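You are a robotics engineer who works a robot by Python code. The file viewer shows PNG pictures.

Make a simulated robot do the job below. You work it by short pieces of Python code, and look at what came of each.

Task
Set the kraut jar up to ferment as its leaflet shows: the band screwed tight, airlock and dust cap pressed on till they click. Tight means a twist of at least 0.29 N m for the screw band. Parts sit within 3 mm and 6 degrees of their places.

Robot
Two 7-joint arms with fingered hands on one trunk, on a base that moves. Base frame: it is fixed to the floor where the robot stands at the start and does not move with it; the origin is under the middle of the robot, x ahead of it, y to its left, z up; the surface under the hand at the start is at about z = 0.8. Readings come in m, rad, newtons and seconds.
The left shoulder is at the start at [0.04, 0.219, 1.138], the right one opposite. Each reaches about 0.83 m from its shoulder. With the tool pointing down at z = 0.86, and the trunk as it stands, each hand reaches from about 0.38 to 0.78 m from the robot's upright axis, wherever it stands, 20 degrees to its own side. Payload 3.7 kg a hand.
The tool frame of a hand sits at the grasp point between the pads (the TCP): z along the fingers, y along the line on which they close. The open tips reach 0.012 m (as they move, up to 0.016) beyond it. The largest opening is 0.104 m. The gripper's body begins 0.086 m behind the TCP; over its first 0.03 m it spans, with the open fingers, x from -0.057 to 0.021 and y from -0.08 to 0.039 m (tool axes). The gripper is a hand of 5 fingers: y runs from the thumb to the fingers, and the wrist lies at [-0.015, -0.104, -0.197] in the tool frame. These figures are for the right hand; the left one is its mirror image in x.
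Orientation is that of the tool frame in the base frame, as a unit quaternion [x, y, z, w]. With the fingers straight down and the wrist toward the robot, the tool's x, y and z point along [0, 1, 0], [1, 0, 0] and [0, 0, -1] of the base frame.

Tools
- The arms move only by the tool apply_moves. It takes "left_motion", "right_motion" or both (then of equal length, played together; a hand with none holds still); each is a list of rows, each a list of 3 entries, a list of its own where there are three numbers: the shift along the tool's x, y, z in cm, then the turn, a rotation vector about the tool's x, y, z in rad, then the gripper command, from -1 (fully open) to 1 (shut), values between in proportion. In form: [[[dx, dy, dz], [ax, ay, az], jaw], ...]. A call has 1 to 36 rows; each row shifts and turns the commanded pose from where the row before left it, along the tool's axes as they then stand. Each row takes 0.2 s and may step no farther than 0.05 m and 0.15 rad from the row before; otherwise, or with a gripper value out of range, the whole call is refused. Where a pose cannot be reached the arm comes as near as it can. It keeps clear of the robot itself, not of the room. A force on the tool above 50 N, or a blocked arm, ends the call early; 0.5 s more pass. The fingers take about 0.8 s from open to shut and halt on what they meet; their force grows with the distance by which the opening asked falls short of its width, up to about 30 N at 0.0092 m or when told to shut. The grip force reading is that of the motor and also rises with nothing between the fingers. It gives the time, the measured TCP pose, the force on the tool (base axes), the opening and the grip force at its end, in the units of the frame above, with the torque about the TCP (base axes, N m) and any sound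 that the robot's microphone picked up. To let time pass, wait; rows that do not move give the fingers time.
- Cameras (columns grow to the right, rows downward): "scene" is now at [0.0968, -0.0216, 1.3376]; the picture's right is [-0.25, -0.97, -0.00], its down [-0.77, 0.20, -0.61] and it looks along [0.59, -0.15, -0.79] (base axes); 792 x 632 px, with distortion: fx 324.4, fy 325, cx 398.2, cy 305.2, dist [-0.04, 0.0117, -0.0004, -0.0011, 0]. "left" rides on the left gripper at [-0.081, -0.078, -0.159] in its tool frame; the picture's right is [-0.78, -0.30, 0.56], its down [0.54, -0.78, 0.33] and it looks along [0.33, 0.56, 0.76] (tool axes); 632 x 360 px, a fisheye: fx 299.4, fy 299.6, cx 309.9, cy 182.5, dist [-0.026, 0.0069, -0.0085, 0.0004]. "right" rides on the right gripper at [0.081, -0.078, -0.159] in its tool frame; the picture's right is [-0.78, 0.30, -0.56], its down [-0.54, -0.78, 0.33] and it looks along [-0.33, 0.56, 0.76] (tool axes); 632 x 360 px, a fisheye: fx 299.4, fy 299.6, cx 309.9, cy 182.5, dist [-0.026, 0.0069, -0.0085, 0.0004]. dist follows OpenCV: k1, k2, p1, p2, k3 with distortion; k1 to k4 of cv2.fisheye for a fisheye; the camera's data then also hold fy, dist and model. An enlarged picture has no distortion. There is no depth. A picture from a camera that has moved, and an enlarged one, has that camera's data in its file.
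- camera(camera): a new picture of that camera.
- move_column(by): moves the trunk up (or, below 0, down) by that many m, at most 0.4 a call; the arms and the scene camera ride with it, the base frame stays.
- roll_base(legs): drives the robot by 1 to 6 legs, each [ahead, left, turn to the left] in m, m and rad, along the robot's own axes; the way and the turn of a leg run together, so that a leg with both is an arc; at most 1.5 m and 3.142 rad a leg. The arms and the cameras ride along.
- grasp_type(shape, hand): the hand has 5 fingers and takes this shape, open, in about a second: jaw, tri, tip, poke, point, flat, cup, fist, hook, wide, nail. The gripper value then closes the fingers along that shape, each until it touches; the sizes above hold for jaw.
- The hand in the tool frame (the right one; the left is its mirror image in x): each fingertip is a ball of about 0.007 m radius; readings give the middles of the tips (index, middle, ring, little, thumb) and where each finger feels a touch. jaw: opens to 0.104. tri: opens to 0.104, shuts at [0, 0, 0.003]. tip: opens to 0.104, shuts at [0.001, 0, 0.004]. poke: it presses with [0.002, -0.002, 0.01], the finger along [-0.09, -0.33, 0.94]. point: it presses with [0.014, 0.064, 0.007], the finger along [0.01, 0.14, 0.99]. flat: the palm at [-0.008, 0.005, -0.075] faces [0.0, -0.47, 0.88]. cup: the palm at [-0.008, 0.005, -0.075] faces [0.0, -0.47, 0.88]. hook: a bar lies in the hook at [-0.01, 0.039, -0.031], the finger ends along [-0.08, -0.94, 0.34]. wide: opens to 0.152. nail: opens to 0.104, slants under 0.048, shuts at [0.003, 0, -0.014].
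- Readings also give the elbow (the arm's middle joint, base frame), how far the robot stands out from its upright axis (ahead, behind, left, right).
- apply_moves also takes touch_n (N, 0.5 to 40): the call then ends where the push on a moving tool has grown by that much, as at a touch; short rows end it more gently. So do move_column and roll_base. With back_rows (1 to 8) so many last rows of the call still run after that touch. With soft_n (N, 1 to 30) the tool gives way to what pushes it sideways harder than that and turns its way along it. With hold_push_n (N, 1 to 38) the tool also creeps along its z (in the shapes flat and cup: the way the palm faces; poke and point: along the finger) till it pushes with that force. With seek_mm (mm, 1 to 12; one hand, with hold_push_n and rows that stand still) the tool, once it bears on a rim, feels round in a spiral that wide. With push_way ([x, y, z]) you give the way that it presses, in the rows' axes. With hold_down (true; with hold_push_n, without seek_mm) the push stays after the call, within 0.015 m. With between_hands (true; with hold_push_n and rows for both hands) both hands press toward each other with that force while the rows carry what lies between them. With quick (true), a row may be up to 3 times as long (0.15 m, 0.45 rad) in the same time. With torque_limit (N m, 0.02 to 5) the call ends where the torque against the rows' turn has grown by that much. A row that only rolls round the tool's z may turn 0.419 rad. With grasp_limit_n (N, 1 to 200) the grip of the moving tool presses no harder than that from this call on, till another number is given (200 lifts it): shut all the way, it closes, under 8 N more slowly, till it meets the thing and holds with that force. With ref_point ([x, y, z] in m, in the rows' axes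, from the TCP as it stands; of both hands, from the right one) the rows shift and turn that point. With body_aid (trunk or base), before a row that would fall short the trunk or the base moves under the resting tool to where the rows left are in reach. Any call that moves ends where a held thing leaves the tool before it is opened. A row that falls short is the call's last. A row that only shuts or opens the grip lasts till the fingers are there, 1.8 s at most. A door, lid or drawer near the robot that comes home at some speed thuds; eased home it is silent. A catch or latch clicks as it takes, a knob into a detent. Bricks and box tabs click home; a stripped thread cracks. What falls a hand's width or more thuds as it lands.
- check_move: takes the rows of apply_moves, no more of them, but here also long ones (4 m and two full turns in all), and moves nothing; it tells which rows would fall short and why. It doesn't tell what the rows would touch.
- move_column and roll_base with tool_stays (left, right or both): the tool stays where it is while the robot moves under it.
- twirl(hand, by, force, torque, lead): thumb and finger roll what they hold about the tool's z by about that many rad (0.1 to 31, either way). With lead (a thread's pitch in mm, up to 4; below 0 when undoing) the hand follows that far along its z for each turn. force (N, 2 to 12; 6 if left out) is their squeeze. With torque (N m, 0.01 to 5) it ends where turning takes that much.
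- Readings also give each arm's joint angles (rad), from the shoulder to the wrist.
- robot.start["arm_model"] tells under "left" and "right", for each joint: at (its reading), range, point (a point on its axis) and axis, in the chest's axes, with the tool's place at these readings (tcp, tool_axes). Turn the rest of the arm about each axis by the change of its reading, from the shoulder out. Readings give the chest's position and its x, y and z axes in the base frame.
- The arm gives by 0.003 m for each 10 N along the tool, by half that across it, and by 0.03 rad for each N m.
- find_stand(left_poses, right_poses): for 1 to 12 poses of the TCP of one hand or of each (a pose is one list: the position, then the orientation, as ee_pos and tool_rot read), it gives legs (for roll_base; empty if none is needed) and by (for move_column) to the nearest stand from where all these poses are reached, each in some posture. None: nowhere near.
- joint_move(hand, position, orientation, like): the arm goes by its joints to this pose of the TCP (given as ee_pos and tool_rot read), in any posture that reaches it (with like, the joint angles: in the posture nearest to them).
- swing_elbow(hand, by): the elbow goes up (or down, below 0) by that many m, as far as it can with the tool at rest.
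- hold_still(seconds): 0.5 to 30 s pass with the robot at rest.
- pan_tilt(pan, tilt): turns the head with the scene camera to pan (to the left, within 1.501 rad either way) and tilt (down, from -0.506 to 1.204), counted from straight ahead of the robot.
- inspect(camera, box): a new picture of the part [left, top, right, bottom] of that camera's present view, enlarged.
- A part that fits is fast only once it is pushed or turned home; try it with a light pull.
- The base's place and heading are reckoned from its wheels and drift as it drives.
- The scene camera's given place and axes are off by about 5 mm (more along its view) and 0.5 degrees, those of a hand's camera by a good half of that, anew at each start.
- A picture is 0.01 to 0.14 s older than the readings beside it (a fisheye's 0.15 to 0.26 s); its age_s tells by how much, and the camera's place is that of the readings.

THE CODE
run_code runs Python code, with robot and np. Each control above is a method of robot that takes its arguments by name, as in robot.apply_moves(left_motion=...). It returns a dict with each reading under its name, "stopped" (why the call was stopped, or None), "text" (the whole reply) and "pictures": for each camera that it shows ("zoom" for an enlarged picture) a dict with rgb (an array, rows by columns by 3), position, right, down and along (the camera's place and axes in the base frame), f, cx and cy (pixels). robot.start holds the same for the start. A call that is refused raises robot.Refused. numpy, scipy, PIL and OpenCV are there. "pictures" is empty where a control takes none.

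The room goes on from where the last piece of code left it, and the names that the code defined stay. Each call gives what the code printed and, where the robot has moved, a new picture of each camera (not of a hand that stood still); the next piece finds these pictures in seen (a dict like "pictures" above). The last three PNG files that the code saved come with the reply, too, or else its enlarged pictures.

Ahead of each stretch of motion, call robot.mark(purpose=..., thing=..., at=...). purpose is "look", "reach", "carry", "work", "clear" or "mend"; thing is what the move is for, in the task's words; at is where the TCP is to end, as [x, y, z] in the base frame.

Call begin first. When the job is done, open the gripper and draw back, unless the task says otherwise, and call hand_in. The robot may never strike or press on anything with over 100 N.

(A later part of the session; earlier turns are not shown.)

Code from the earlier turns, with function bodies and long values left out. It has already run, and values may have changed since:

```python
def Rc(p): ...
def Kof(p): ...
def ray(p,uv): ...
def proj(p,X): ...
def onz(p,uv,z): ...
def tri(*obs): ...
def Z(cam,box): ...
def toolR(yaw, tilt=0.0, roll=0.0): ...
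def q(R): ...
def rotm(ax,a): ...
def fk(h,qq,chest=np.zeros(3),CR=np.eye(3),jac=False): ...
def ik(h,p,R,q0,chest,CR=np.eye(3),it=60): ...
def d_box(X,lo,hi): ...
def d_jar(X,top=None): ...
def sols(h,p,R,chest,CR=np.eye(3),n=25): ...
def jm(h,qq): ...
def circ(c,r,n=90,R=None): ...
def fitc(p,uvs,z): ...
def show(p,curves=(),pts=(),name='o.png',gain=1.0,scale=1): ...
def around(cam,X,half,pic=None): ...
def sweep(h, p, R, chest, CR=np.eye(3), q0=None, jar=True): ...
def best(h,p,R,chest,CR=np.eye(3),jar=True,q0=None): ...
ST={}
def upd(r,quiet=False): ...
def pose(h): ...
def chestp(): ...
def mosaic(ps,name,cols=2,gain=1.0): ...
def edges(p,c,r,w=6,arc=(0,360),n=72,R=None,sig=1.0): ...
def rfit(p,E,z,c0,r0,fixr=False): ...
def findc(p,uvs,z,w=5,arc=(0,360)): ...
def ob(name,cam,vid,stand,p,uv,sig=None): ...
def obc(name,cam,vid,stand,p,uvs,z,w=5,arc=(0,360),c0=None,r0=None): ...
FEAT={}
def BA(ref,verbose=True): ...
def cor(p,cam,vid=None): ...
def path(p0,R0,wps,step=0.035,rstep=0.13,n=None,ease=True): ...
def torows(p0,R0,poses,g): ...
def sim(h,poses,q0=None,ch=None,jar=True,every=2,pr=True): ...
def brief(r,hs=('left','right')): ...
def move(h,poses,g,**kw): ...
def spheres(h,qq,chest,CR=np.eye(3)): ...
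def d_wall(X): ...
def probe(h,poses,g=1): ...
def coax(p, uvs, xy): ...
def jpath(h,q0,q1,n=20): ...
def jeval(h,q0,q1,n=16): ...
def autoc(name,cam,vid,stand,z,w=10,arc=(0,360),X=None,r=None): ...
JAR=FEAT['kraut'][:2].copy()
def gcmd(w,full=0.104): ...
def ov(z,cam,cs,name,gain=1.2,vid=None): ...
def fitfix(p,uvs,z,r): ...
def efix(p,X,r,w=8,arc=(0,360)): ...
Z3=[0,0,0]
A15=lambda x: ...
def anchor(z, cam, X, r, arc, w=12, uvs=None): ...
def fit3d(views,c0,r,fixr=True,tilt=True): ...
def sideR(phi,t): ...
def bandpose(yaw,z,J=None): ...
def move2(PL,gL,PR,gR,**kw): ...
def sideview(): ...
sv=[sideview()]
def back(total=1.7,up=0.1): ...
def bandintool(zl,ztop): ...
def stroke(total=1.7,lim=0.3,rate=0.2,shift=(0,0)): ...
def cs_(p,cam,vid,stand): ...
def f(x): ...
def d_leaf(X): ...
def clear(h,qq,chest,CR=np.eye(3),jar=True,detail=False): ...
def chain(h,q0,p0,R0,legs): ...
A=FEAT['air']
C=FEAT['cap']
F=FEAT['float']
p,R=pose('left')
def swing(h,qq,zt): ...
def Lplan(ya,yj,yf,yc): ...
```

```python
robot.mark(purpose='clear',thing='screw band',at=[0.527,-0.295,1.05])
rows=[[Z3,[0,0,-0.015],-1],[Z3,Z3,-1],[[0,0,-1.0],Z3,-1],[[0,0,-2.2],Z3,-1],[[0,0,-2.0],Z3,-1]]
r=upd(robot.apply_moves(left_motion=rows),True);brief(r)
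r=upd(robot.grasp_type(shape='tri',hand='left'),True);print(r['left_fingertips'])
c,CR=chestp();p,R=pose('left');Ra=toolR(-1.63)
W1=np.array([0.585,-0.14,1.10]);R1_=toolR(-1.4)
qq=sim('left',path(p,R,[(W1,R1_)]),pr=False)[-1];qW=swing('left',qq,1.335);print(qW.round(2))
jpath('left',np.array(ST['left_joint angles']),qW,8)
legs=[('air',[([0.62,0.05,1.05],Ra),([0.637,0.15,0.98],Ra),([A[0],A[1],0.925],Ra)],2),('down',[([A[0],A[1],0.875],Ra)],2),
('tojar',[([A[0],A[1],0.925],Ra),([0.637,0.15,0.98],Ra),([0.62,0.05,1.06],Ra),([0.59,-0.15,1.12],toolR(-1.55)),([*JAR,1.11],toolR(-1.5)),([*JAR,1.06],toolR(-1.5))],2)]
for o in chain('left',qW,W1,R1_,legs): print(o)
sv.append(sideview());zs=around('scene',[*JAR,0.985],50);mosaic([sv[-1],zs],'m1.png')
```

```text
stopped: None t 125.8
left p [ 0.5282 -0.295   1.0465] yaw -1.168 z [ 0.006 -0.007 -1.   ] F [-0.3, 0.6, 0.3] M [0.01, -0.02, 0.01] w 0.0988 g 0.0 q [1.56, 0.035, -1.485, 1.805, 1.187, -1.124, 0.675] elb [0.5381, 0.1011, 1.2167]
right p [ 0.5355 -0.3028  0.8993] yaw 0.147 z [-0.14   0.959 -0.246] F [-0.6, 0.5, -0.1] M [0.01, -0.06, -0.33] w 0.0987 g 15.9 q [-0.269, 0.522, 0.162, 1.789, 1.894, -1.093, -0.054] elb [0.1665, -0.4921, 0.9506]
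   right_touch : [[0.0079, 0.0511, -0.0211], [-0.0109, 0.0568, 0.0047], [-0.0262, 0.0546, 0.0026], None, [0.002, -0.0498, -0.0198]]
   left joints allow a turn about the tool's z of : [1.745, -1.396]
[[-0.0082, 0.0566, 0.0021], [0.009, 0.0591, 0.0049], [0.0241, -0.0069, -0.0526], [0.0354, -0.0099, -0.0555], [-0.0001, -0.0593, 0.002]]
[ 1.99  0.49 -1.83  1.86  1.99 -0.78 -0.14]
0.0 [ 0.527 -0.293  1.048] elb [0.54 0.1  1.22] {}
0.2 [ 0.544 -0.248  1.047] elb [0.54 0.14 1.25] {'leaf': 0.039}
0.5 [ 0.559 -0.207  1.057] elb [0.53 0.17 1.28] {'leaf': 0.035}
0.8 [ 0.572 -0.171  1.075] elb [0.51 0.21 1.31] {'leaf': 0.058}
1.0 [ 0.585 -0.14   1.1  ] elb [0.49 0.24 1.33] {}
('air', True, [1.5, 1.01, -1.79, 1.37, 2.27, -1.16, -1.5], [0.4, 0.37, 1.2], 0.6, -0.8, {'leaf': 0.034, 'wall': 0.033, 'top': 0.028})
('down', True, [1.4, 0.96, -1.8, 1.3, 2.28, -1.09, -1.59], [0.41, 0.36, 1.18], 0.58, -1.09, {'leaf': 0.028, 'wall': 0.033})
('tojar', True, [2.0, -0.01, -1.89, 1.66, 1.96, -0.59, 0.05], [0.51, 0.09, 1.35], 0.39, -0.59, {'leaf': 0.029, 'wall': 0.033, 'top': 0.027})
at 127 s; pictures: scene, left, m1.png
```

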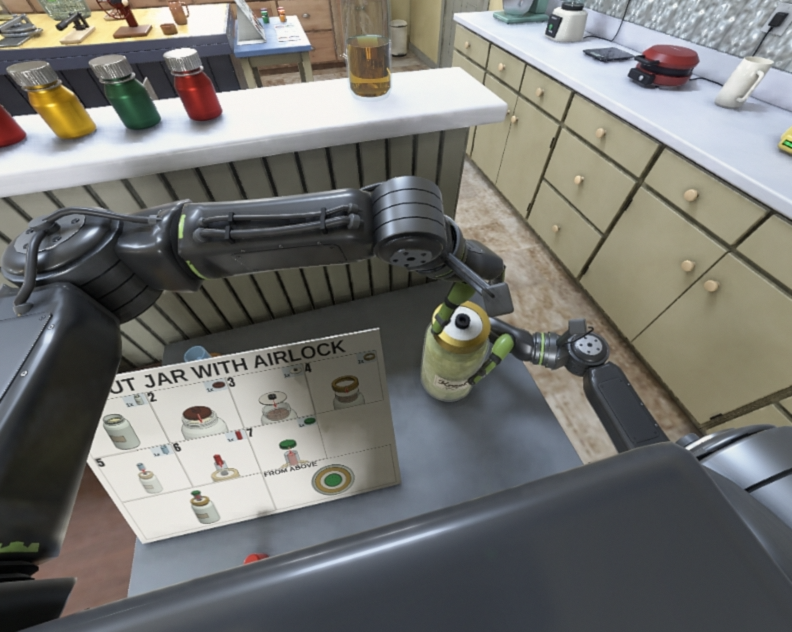

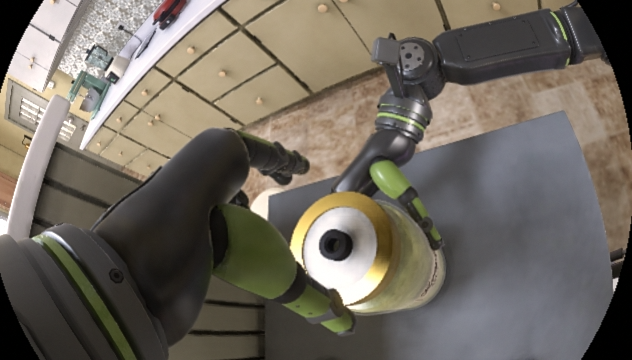

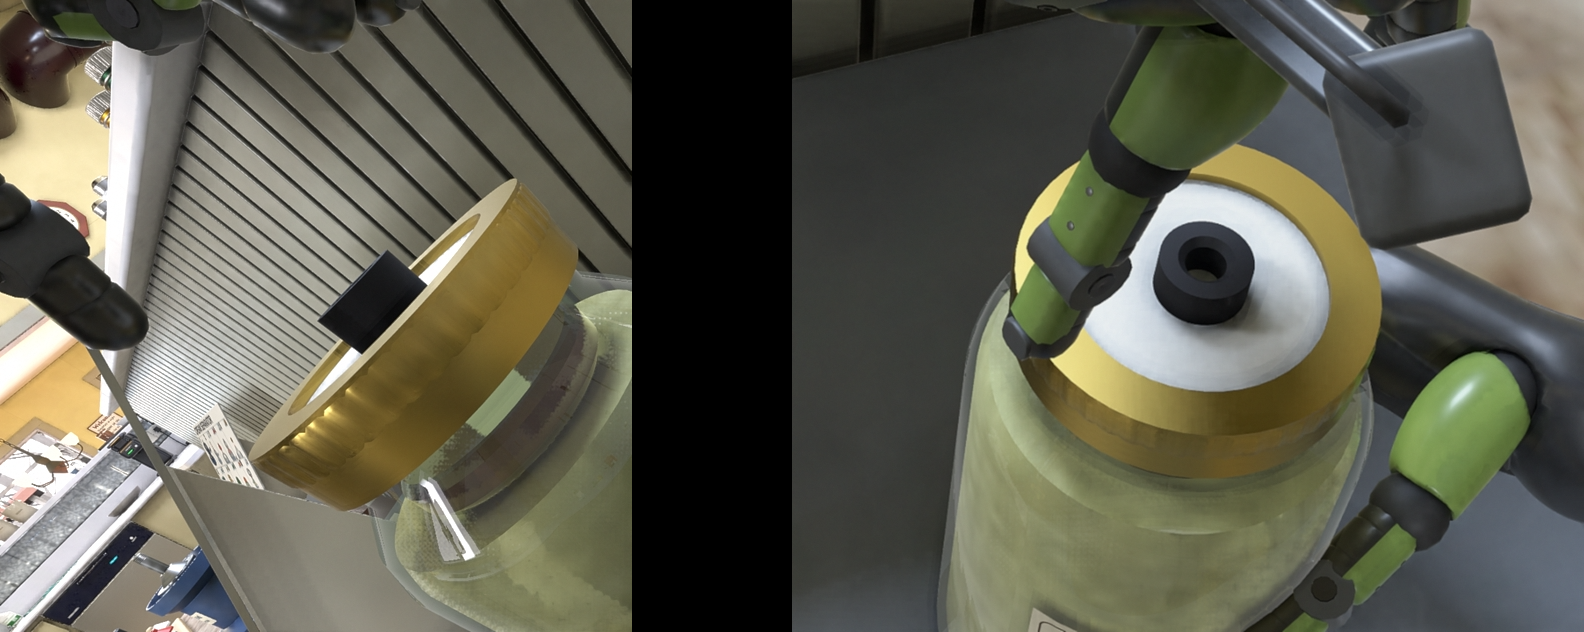

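```python
W1=np.array([0.615,-0.185,1.10]);R1_=toolR(-1.4)
qq=sim('left',path(p,R,[(W1,R1_)]),pr=False)[-1];qW=swing('left',qq,1.33);print(qW.round(2))
jpath('left',np.array(ST['left_joint angles']),qW,8)
wps=[([0.622,0.05,1.05],Ra),([0.637,0.15,0.98],Ra),([A[0]-0.002,A[1],0.925],Ra)]
for o in chain('left',qW,W1,R1_,[('air',wps,2),('down',[([A[0],A[1],0.875],Ra)],2)]): print(o)
robot.mark(purpose='reach',thing='airlock',at=[A[0],A[1],0.875])
r=upd(robot.joint_move(hand='left',position=W1.tolist(),orientation=q(R1_),like=qW.tolist()),True);brief(r,['left'])
p,R=pose('left')
o=chain('left',ST['left_joint angles'],p,R,[('air',wps,2),('down',[([A[0],A[1],0.875],Ra)],2)]);print(o)
if o[1][3][2]>1.14 and min(min(x[6].values()) for x in o)>0.02:
    P=path(p,R,wps,step=0.032);g=np.interp(np.arange(len(P)),[0,len(P)*0.6],[-1,gcmd(0.062)])
    r=move('left',P,g);print(r['left_fingertips'])
```

```text
[ 1.94  0.33 -1.8   1.66  2.02 -0.8  -0.18]
0.0 [ 0.527 -0.293  1.048] elb [0.54 0.1  1.22] {}
0.2 [ 0.546 -0.261  1.046] elb [0.54 0.12 1.25] {'leaf': 0.049}
0.5 [ 0.566 -0.232  1.054] elb [0.53 0.15 1.28] {'leaf': 0.047}
0.8 [ 0.589 -0.207  1.073] elb [0.52 0.17 1.3 ] {}
1.0 [ 0.615 -0.185  1.1  ] elb [0.51 0.19 1.33] {}
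('air', True, [1.49, 1.01, -1.78, 1.38, 2.25, -1.16, -1.49], [0.4, 0.37, 1.2], 0.61, -0.82, {'leaf': 0.032, 'wall': 0.035, 'top': 0.028})
('down', True, [1.39, 0.96, -1.79, 1.3, 2.27, -1.1, -1.58], [0.41, 0.36, 1.18], 0.59, -1.1, {'leaf': 0.027, 'wall': 0.033})
stopped: None t 128.3
left p [ 0.6155 -0.1846  1.1006] yaw -1.399 z [ 0.  0. -1.] F [0.6, 0.4, 0.3] M [0.01, 0.01, -0.02] w 0.0963 g 0.1 q [1.92, 0.34, -1.759, 1.665, 1.99, -0.834, -0.164] elb [0.5048, 0.196, 1.3198]
   right_touch : [[0.0091, 0.0519, -0.0199], [-0.0119, 0.0558, 0.0038], [-0.0275, 0.0555, 0.0018], None, [0.0019, -0.0497, -0.0198]]
[('air', True, [1.47, 1.02, -1.74, 1.39, 2.23, -1.18, -1.48], [0.4, 0.37, 1.2], 0.63, -0.85, {'leaf': 0.032, 'wall': 0.035, 'top': 0.028}), ('down', True, [1.37, 0.97, -1.75, 1.31, 2.25, -1.11, -1.57], [0.41, 0.36, 1.18], 0.62, -1.11, {'leaf': 0.027, 'wall': 0.033})]
stopped: None t 132.5
left p [0.6508 0.1799 0.9257] yaw -1.631 z [ 0.002  0.002 -1.   ] F [-0.6, 0.5, -0.7] M [-0.04, -0.02, 0.02] w 0.0627 g 0.0 q [1.485, 1.021, -1.756, 1.398, 2.241, -1.169, -1.482] elb [0.4007, 0.3699, 1.1982]
   right_touch : [[0.0081, 0.0507, -0.0195], [-0.011, 0.0549, 0.0037], [-0.0264, 0.0541, 0.0029], None, [0.0021, -0.0508, -0.0205]]
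   left joints allow a turn about the tool's z of : [1.92, -0.873]
[[-0.0075, 0.0379, 0.0045], [0.0086, 0.0374, 0.0036], [0.0257, -0.0078, -0.0552], [0.0367, -0.0066, -0.0614], [0.0001, -0.0383, 0.0033]]
at 133 s; pictures: scene, left
```

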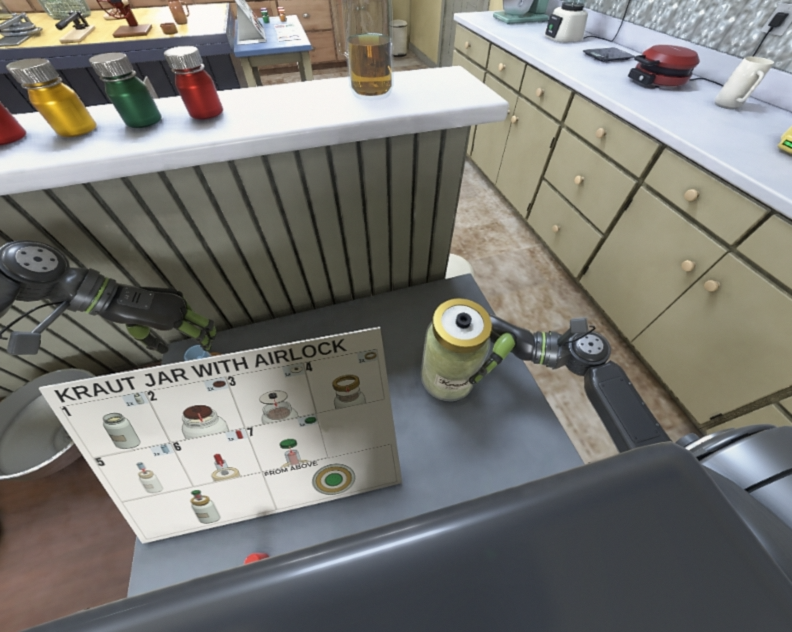

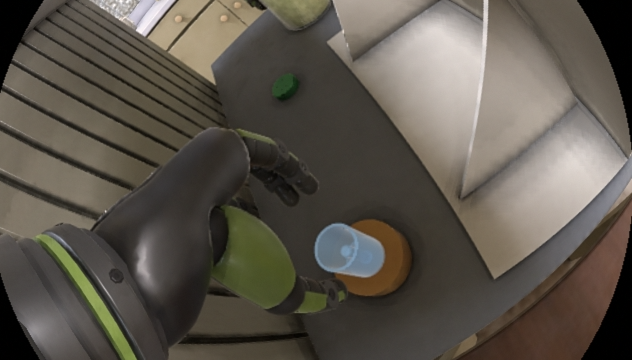

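```python
V15={};V15['l']=Z('left',[290,175,420,305]);V15['s']=around('scene',A,50);V15['c']=around('left',C,28)
l=cor(V15['l'],'left');p,R=pose('left');tips=p+np.array(ST['left_fingertips'])@R.T
show(l,[circ(A,0.019),circ([A[0],A[1],0.829],0.019),circ([A[0],A[1],0.828],0.036)]+[circ(t,0.007,R=Rc(l),n=30) for t in tips[[0,1,4]]],name='a.png',scale=1.4)
s=cor(V15['s'],'scene');show(s,[circ(A,0.019)]+[circ(t,0.007,R=Rc(s),n=30) for t in tips[[0,1,4]]],name='b.png',scale=1.2,gain=1.4)
show(V15['c'],name='c.png')
```

```text
at 133 s; pictures: a.png, b.png, c.png
```

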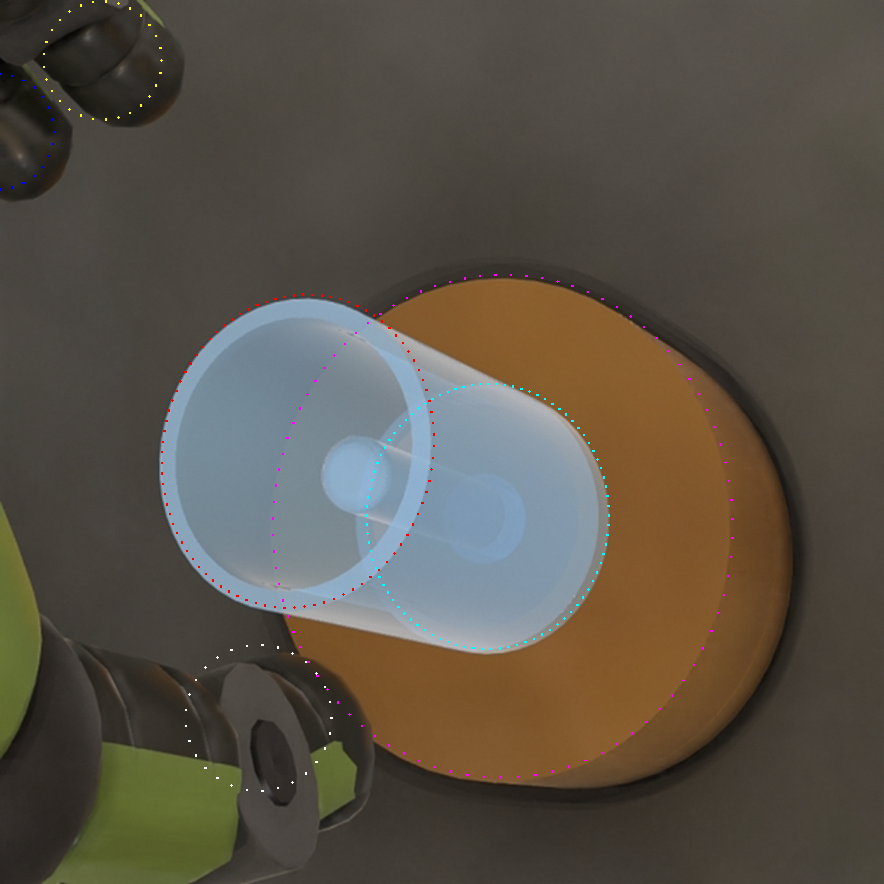

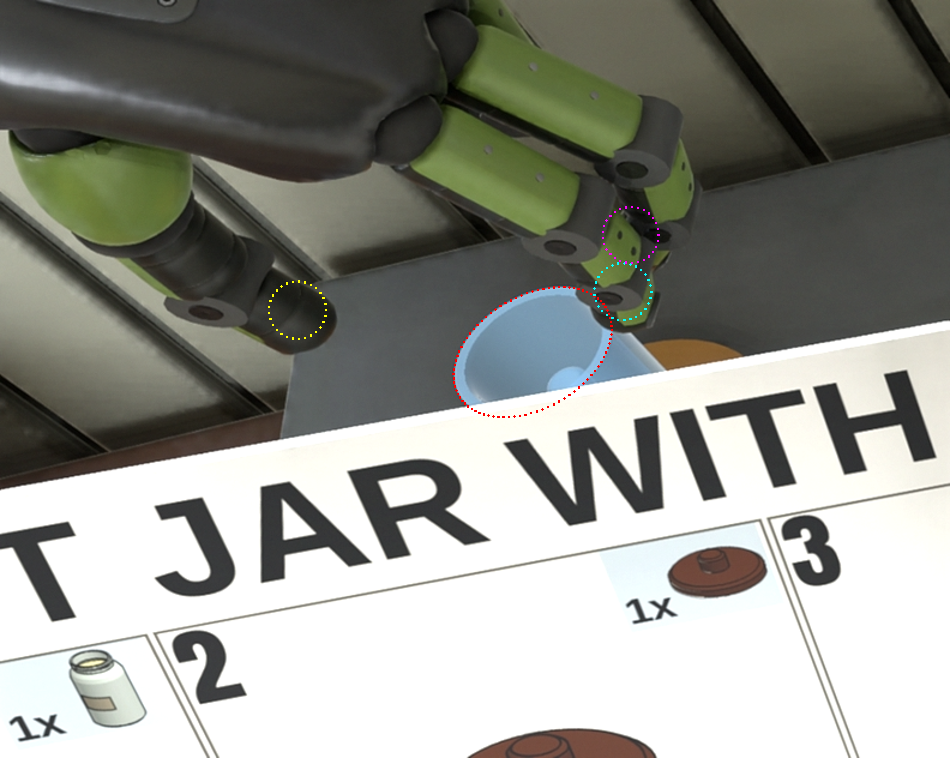

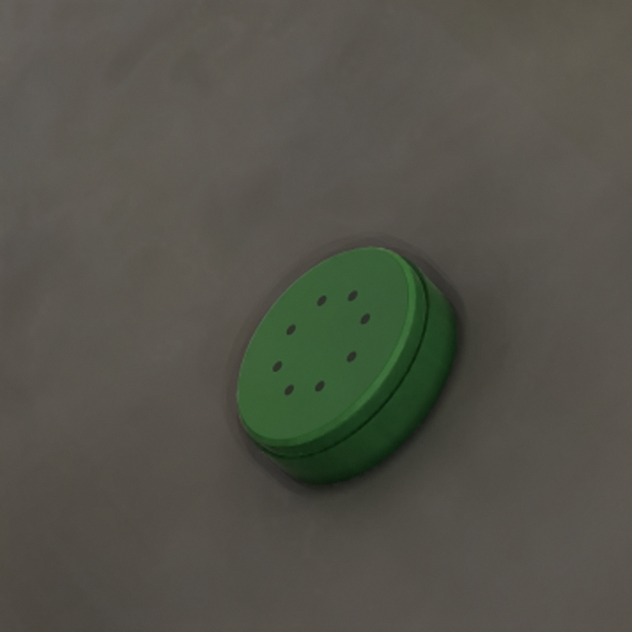

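```python
ob('cap','left',15,2,V15['c'],np.mean([(321.5,300.5),(353,295.5),(365,318.5),(351.5,356.5),(319.5,386),(289,390),(277,366.5),(291,329.5)],0))
p,R=pose('left');T=np.array([A[0],A[1]+0.0003,0.868])
P=path(p,R,[(T+[0,0,0.035],Ra),(T,Ra)],step=0.014)
r=move('left',P,gcmd(0.058))
zl=Z('left',[250,170,410,330]);l=cor(zl,'left');p,R=pose('left')
c_,fr=efix(l,A,0.019,8);print(c_,fr,R.T@(np.array([*c_,A[2]])-p))
tips=p+np.array(ST['left_fingertips'])@R.T
show(l,[circ([*c_,A[2]],0.019),circ([*c_,0.829],0.019)]+[circ(t,0.007,R=Rc(l),n=30) for t in tips[[0,1,4]]],name='a.png',scale=1.4)
```

```text
stopped: None t 134.4
left p [0.6548 0.1832 0.8666] yaw -1.631 z [ 0.     0.002 -1.   ] F [-0.1, 1.0, -1.0] M [-0.01, 0.0, 0.01] w 0.0582 g 0.0 q [1.347, 0.963, -1.735, 1.29, 2.243, -1.11, -1.585] elb [0.4064, 0.3596, 1.1743]
   right_touch : [[0.008, 0.0501, -0.0197], [-0.0114, 0.0541, 0.0039], [-0.0265, 0.0542, 0.002], None, [0.0019, -0.0512, -0.0201]]
   left joints allow a turn about the tool's z of : [1.92, -0.873]
[0.6537 0.1816] 1.0 [-0.001   0.0016 -0.0198]
at 134 s; pictures: scene, left, a.png
```

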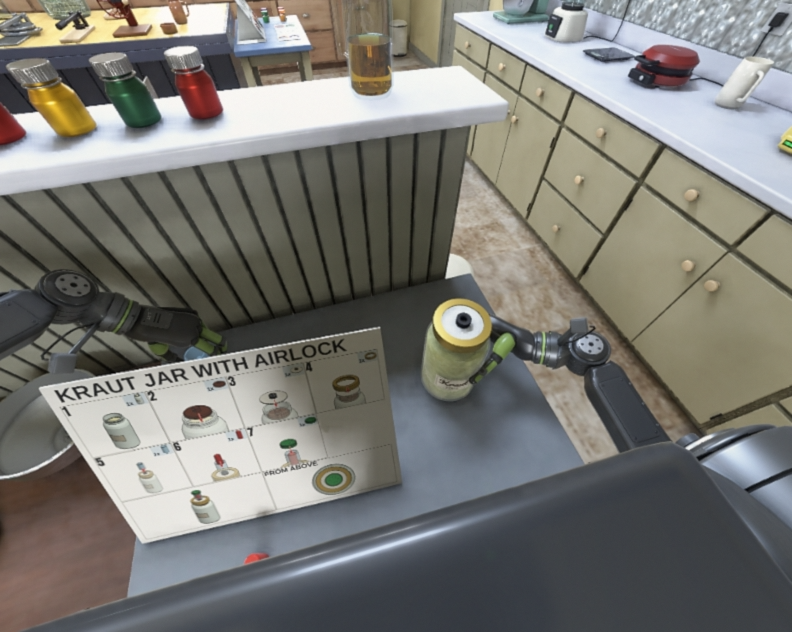

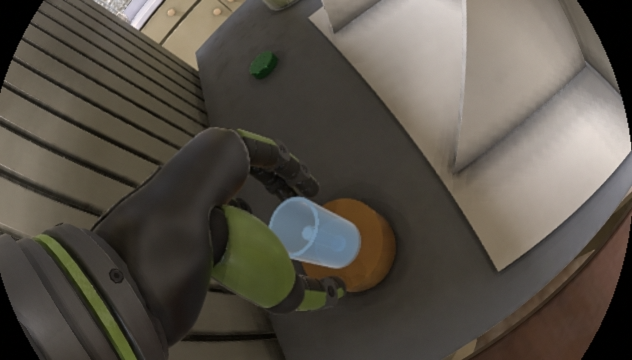

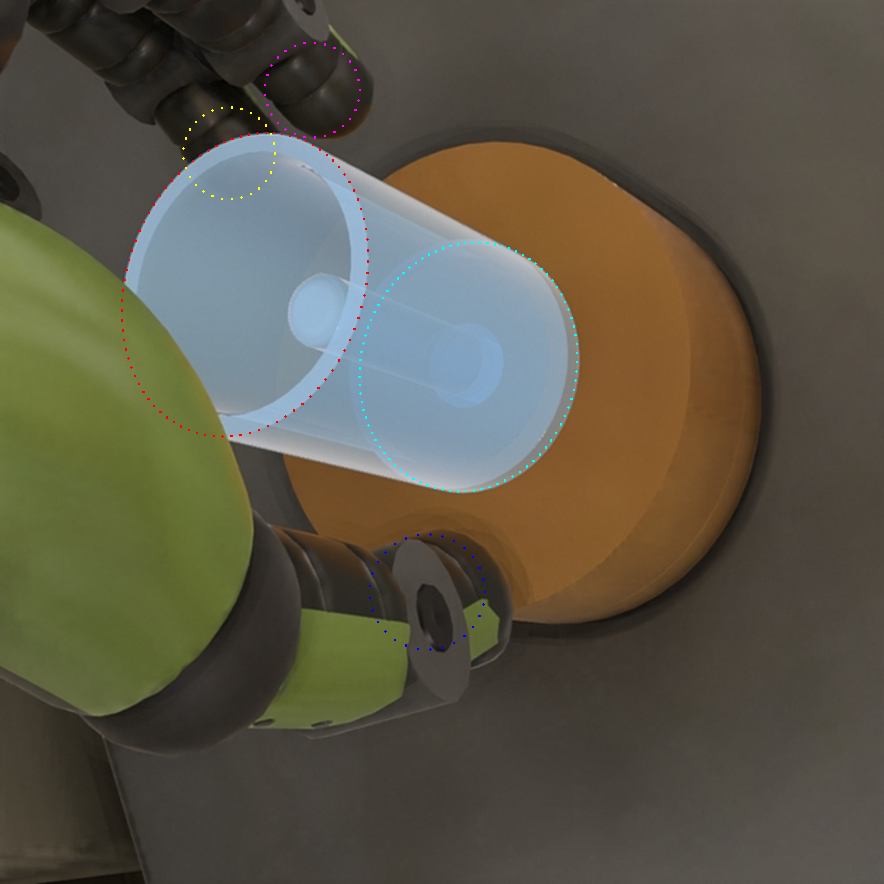

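```python
r=upd(robot.apply_moves(left_motion=[[[0,0.16,0],Z3,gcmd(0.052)],[Z3,Z3,1]],grasp_limit_n=7),True);brief(r,['left'])
r=upd(robot.apply_moves(left_motion=[[Z3,Z3,1],[Z3,Z3,1]],grasp_limit_n=14),True);brief(r,['left']);print(r['left_fingertips'])
za0=Z('left',[250,170,410,330]);pa0,Ra0=pose('left')
robot.mark(purpose='carry',thing='airlock',at=[JAR[0],JAR[1],1.05])
if r['left_grip_force']>8 and 0.025<r['left_gripper_width']<0.042:
    p,R=pose('left')
    r=move('left',[(p+[0,0,z_],R) for z_ in(0.003,0.009,0.017,0.026,0.036,0.045)],1,touch_n=6);print(r['left_fingertips'])
za1=Z('left',[250,170,410,330]);mosaic([za0,za1],'m1.png',gain=1.2)
```

```text
stopped: None t 136.3
left p [0.6545 0.1814 0.8663] yaw -1.631 z [ 0.002  0.002 -1.   ] F [-1.0, 0.0, -0.5] M [-0.02, -0.03, 0.02] w 0.0306 g 7.4 q [1.347, 0.963, -1.735, 1.297, 2.241, -1.105, -1.581] elb [0.4064, 0.3596, 1.1743]
   left_touch : [[-0.0076, 0.0171, 0.0037], [0.0068, 0.0169, 0.004], None, None, [-0.0006, -0.019, 0.0026]]
   right_touch : [[0.0082, 0.0498, -0.0198], [-0.0114, 0.0545, 0.0048], [-0.0272, 0.0539, 0.0025], None, [0.0023, -0.0501, -0.02]]
   left joints allow a turn about the tool's z of : [1.92, -0.873]
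stopped: None t 136.9
left p [0.6545 0.1813 0.8663] yaw -1.631 z [ 0.002  0.002 -1.   ] F [0.5, 0.5, -0.4] M [0.01, 0.0, -0.04] w 0.0303 g 13.7 q [1.347, 0.963, -1.735, 1.297, 2.241, -1.105, -1.581] elb [0.4064, 0.3596, 1.1743]
   left_mean force : [0.06, -0.02, 0.04]
   left_touch : [[-0.0064, 0.0168, 0.0042], [0.0066, 0.0167, 0.003], None, None, [-0.0012, -0.0191, 0.0027]]
   right_mean force : [-0.16, -3.11, -0.26]
   right_touch : [[0.0079, 0.0506, -0.0197], [-0.0113, 0.0548, 0.0041], [-0.0262, 0.0537, 0.0024], None, [0.0017, -0.0504, -0.0204]]
   left joints allow a turn about the tool's z of : [1.92, -0.873]
[[-0.0081, 0.0211, 0.0038], [0.0092, 0.0214, 0.0027], [0.0246, -0.0068, -0.0635], [0.0356, -0.0068, -0.069], [0.0007, -0.0244, 0.0028]]
stopped: None t 139.1
left p [0.6527 0.1812 0.9119] yaw -1.631 z [ 0.002  0.002 -1.   ] F [-1.2, 0.5, -0.3] M [-0.01, -0.01, -0.01] w 0.0304 g 14.2 q [1.426, 1.005, -1.721, 1.36, 2.227, -1.164, -1.508] elb [0.4, 0.3657, 1.1941]
   left_touch : [[-0.007, 0.0164, 0.0041], [0.0069, 0.0171, 0.0026], None, None, [-0.0012, -0.0189, 0.0031]]
   right_touch : [[0.0082, 0.0504, -0.0201], [-0.0105, 0.055, 0.0037], [-0.0272, 0.0534, 0.0022], None, [0.0021, -0.0493, -0.02]]
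   left joints allow a turn about the tool's z of : [1.92, -0.873]
[[-0.0081, 0.0211, 0.0038], [0.0092, 0.0214, 0.0027], [0.0248, -0.004, -0.0656], [0.0374, -0.0047, -0.0699], [0.0007, -0.0244, 0.0028]]
at 139 s; pictures: scene, left, m1.png
```

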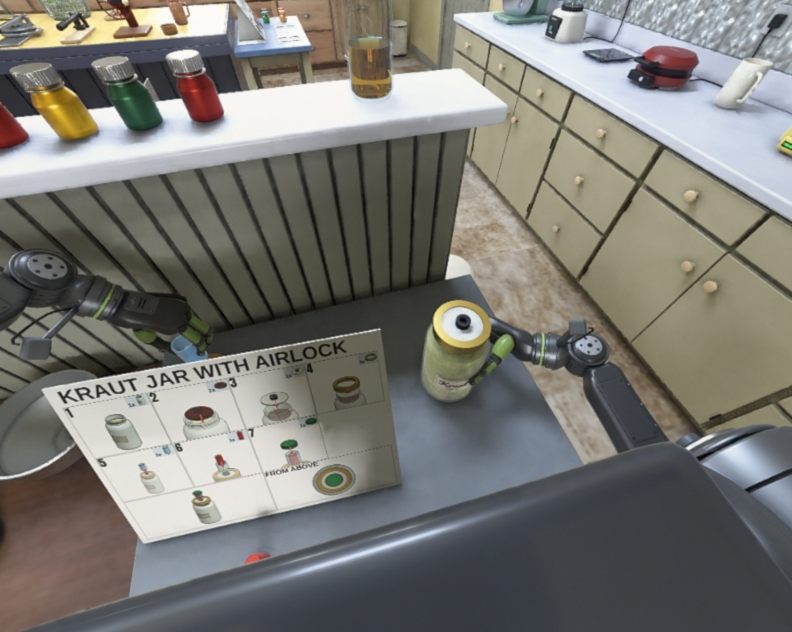

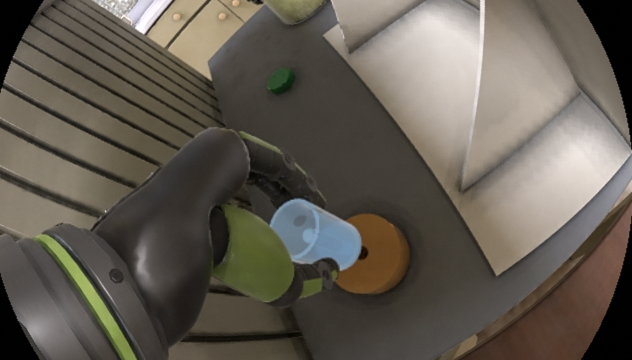

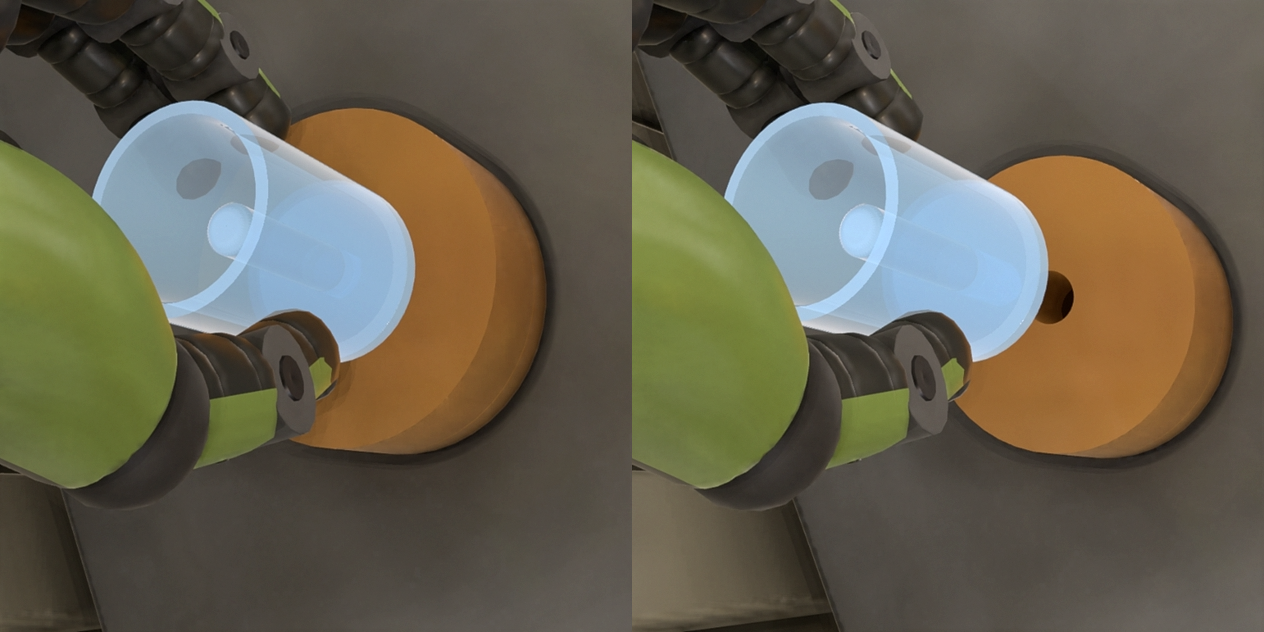

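```python
p,R=pose('left');Rj=toolR(-1.55);GR=np.array([0.5332,-0.2975])
P=path(p,R,[([0.637,0.15,0.98],Ra),([0.622,0.05,1.055],Ra),([0.595,-0.15,1.105],Rj),([0.55,-0.275,1.10],Rj),([*GR,1.085],Rj)],step=0.035)
sim('left',P,jar=2,every=3)
r=move('left',P,1)
V16={};V16['s']=around('scene',[*GR,1.03],50);V16['l']=Z('left',[250,170,410,330]);V16['r']=around('right',[*GR,1.04],80)
```

```text
0 True [0.65  0.178 0.923] [ 1.45  1.01 -1.72  1.4   2.22 -1.17 -1.47] elb [0.4  0.37 1.2 ] {'leaf': 0.03, 'wall': 0.037}
3 True [0.633 0.133 0.999] [ 1.61  1.04 -1.7   1.6   2.19 -1.2  -1.22] elb [0.4  0.37 1.23] {'top': 0.031}
6 True [0.622 0.049 1.056] [ 1.72  0.91 -1.68  1.73  2.17 -1.15 -0.93] elb [0.43 0.35 1.25] {}
9 True [ 0.611 -0.046  1.089] [ 1.81  0.71 -1.68  1.77  2.12 -1.04 -0.64] elb [0.47 0.3  1.28] {}
12 True [ 0.596 -0.145  1.105] [ 1.87  0.45 -1.7   1.73  2.06 -0.93 -0.37] elb [0.5  0.23 1.31] {}
15 True [ 0.566 -0.242  1.103] [ 1.91  0.18 -1.72  1.65  2.   -0.83 -0.17] elb [0.52 0.15 1.32] {}
18 True [ 0.533 -0.298  1.085] [ 1.93  0.01 -1.76  1.62  1.94 -0.74 -0.02] elb [0.52 0.1  1.33] {}
stopped: None t 143.8
left p [ 0.5333 -0.2985  1.0881] yaw -1.547 z [-0.008 -0.006 -1.   ] F [-0.4, 0.3, -1.0] M [0.0, 0.0, 0.01] w 0.0304 g 13.8 q [1.965, 0.024, -1.777, 1.63, 1.99, -0.716, -0.037] elb [0.5165, 0.0965, 1.3392]
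   left_touch : [[-0.0066, 0.0172, 0.0042], [0.0078, 0.0169, 0.0021], None, None, [-0.0024, -0.0191, 0.0032]]
   right_touch : [[0.0083, 0.0503, -0.02], [-0.0108, 0.0553, 0.0045], [-0.0268, 0.054, 0.0025], None, [0.0015, -0.0504, -0.0198]]
   left joints allow a turn about the tool's z of : [1.396, -0.873]
at 144 s; pictures: scene, left, 271_zoom.png, 272_zoom.png, 274_zoom.png
```

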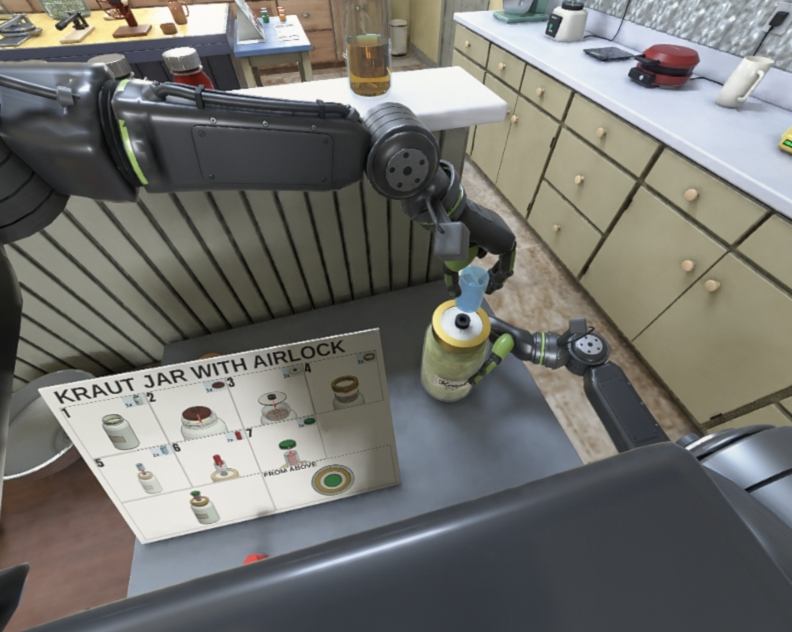

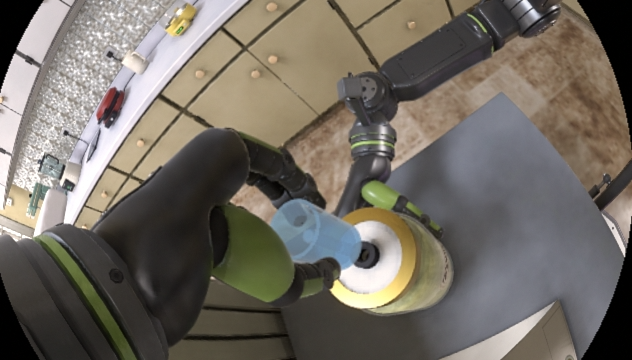

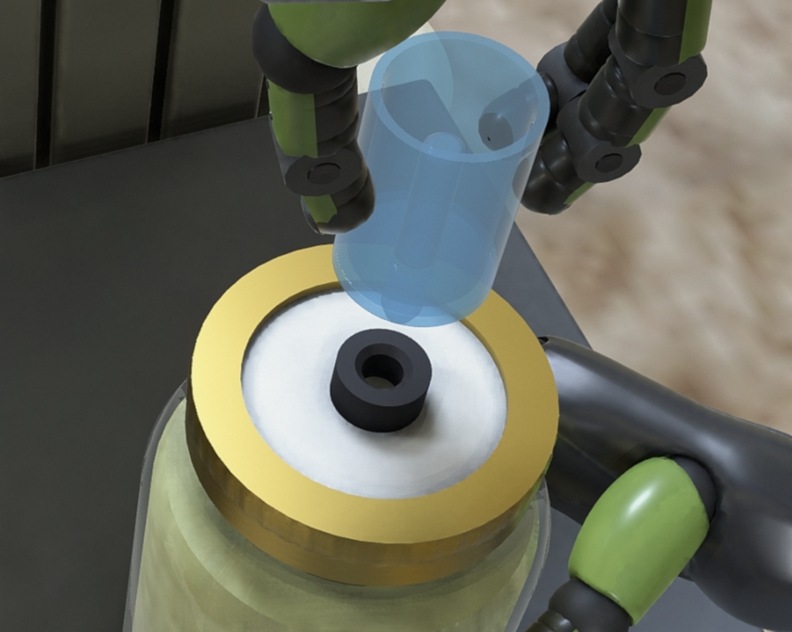

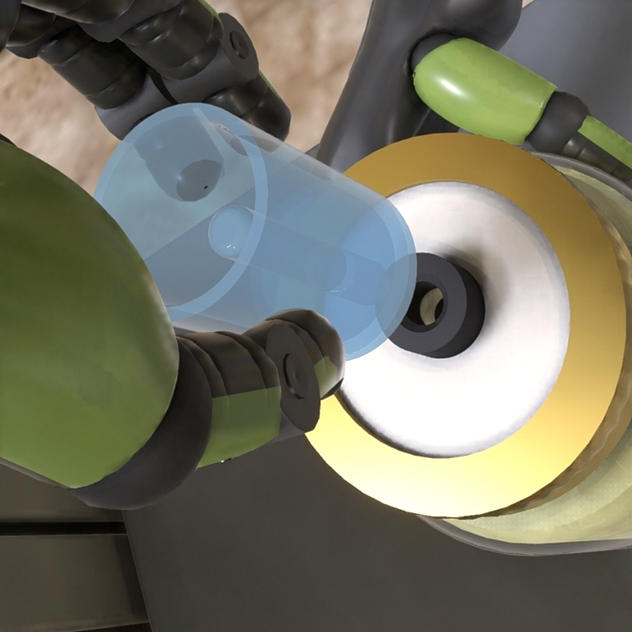

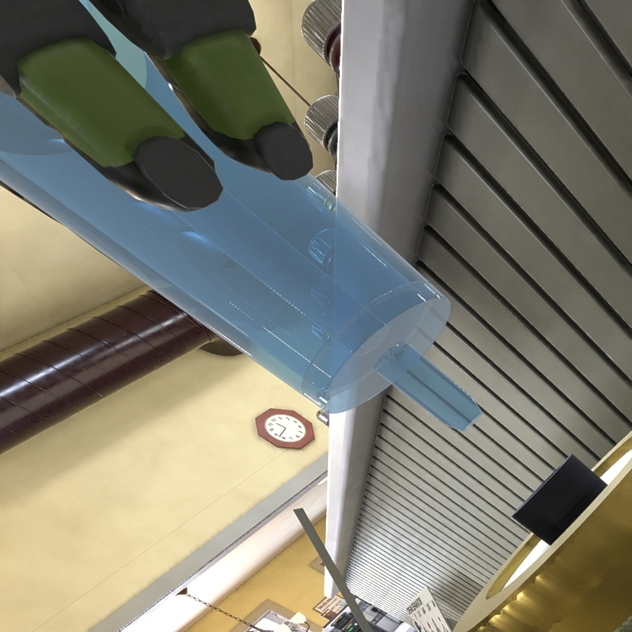

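```python
def anchorpt(z,cam,X,uv):
    zc=cor(z,cam);o,d=ray(zc,uv);X=np.array(X);e=X-(o+d*((X-o)@d));zc['position']=zc['position']+e;print(cam,'shift',e);return zc
s=cor(V16['s'],'scene');l=cor(V16['l'],'left');rr_=cor(V16['r'],'right')
gs,_,fr=findc(s,[(336,362),(350,338),(382,328),(420,342),(431,372),(410,397),(380,402),(348,390)],1.008,3);print(gs,fr)
G0,e=tri((s,proj(s,gs)[0]),(rr_,(542,485)));print('grommet',G0,e)
s=anchorpt(V16['s'],'scene',G0,proj(s,gs)[0]);rr_=anchorpt(V16['r'],'right',G0,(542,485))
p,R=pose('left')
print('top circle scene',efix(s,p+[0,0,0.0195],0.019,8))
vs=[(s,[(370,90),(390,48),(440,31),(510,47),(549,105),(530,150),(475,163),(405,145)])]
print(fitc(s,vs[0][1],p[2]+0.0195))
bs=[(332,262),(345,292),(380,319),(425,327),(465,317),(489,292)]
br=[(301,395),(325,412),(350,412),(400,380),(440,335),(450,305),(430,282),(380,295),(330,345)]
x,e=fit3d([(s,bs)],p-[0,0,0.037],0.019,tilt=False);print('bottom (scene only)',x[:3],e)
for nm,uv in(('tip',(471,421)),('base',(392,358))):
    o,d=ray(rr_,uv);t_=(G0[1]-o[1])/d[1];print(nm,o+t_*d-G0)
cs=[circ(G0,0.0124),circ([G0[0],G0[1],p[2]+0.0195],0.019),circ([G0[0],G0[1],p[2]-0.038],0.019),circ([G0[0],G0[1],p[2]-0.060],0.003)]
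show(s,cs,name='a.png',scale=1.5,gain=1.2);show(rr_,cs,name='b.png',scale=1.5)
```

```text
[ 0.5344 -0.2972  1.008 ] 1.0
grommet [ 0.5337 -0.2967  1.0095] [0.0002, 0.0002]
scene shift [ 0.0001 -0.0001  0.0001]
right shift [-0.0001  0.0001 -0.0001]
top circle scene (array([ 0.5357, -0.298 ]), 0.97)
(array([ 0.5354, -0.298 ,  1.1076]), np.float64(0.0193), 0.0005)
bottom (scene only) [ 0.5359 -0.298   1.0488] 9e-05
tip [0.0014 0.     0.0215]
base [0.0011 0.     0.0407]
at 144 s; pictures: a.png, b.png
```

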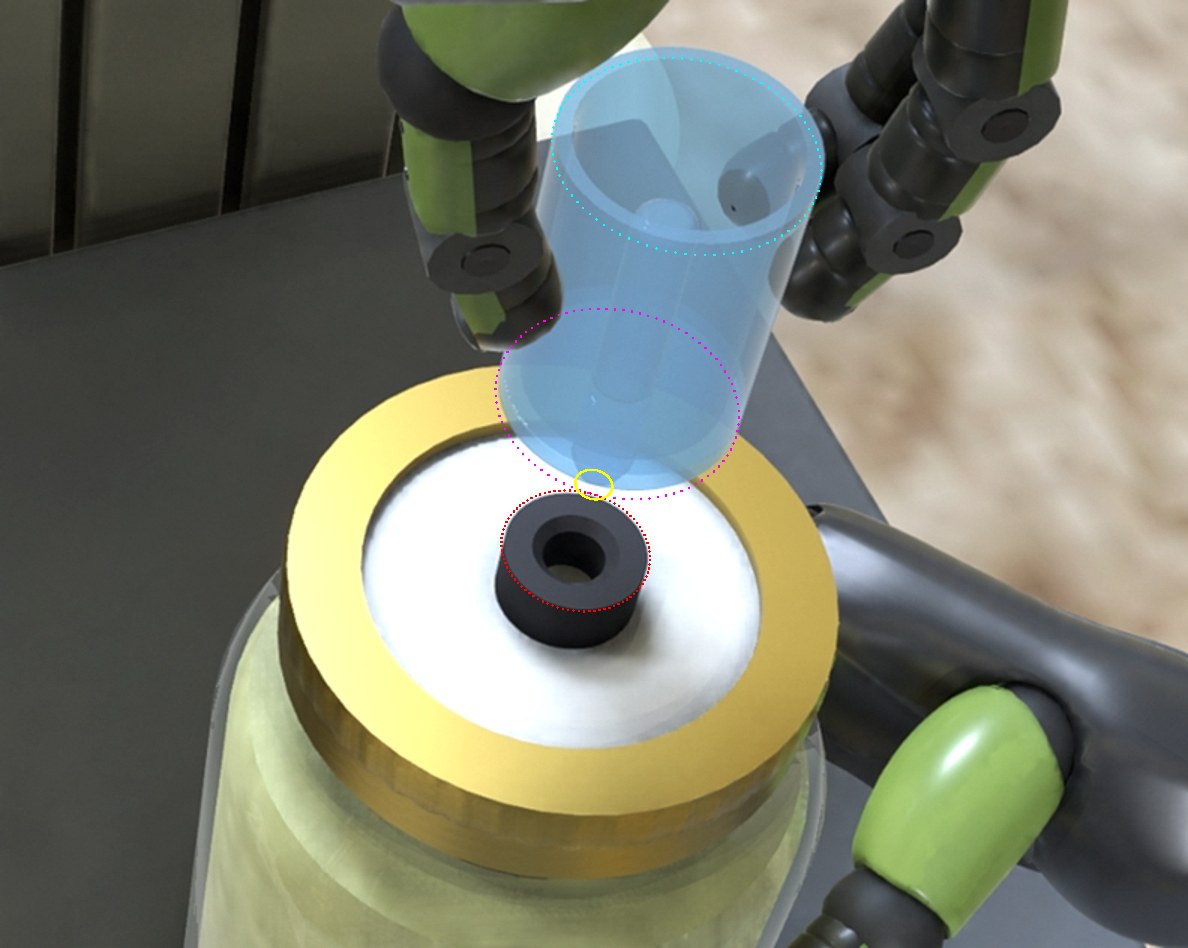

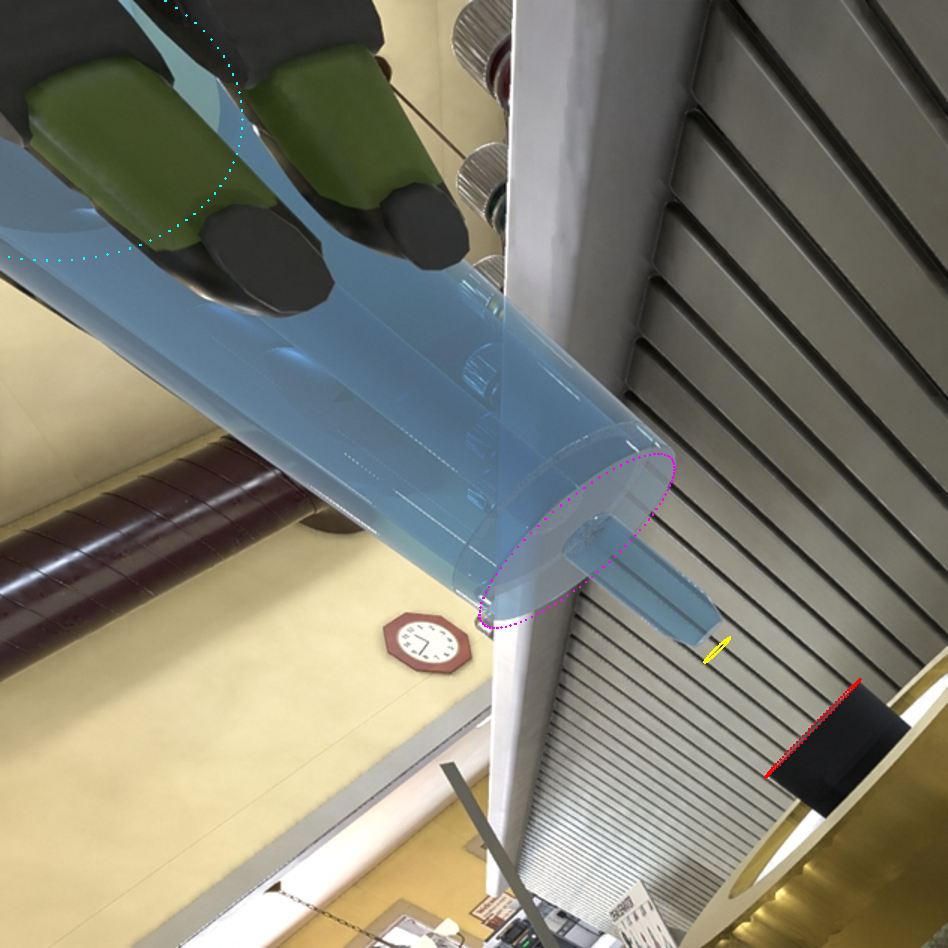

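```python
p,R=pose('left');d=np.array([-0.0015,0.0007,0])
P=[(p+d+[0,0,-z_],R) for z_ in (0.005,0.011,0.016,0.020,0.023,0.026,0.029,0.032,0.035,0.0375,0.040,0.042)]
r=move('left',P,1,touch_n=4,grasp_limit_n=25);print(r['left_fingertips'])
V17={};V17['s']=around('scene',[*GR,1.03],50);V17['r']=around('right',[*GR,1.03],80)
```

```text
stopped: stopped in row 12 (left hand): the force on the tool changed by as much as was asked; the commanded pose now lies on the row's line, as far along as the tool got t 147.1
left p [ 0.5332 -0.2971  1.0472] yaw -1.549 z [-0.008 -0.006 -1.   ] F [-2.5, 0.5, -0.8] M [-0.01, 0.02, -0.07] w 0.0275 g 24.9 q [1.904, 0.012, -1.84, 1.655, 1.902, -0.642, -0.003] elb [0.521, 0.0956, 1.3233]
   left_touch : [[-0.0066, 0.0162, 0.0035], [0.0083, 0.0165, 0.0028], None, None, [-0.0013, -0.0192, 0.0039]]
   right_touch : [[0.0078, 0.0502, -0.0202], [-0.0108, 0.0544, 0.0045], [-0.0259, 0.054, 0.0017], None, [0.0016, -0.0506, -0.0197]]
   left joints allow a turn about the tool's z of : [1.396, -0.873]
   heard : snap
   stopped in row 12 (left hand) : the force on the tool changed by as much as was asked; the commanded pose now lies on the row's line, as far along as the tool got
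[[-0.0081, 0.0211, 0.0038], [0.0102, 0.0191, 0.0029], [0.0248, -0.004, -0.0656], [0.0374, -0.0047, -0.0699], [0.0003, -0.0236, 0.0036]]
at 147 s; pictures: scene, left, 278_zoom.png, 280_zoom.png
```

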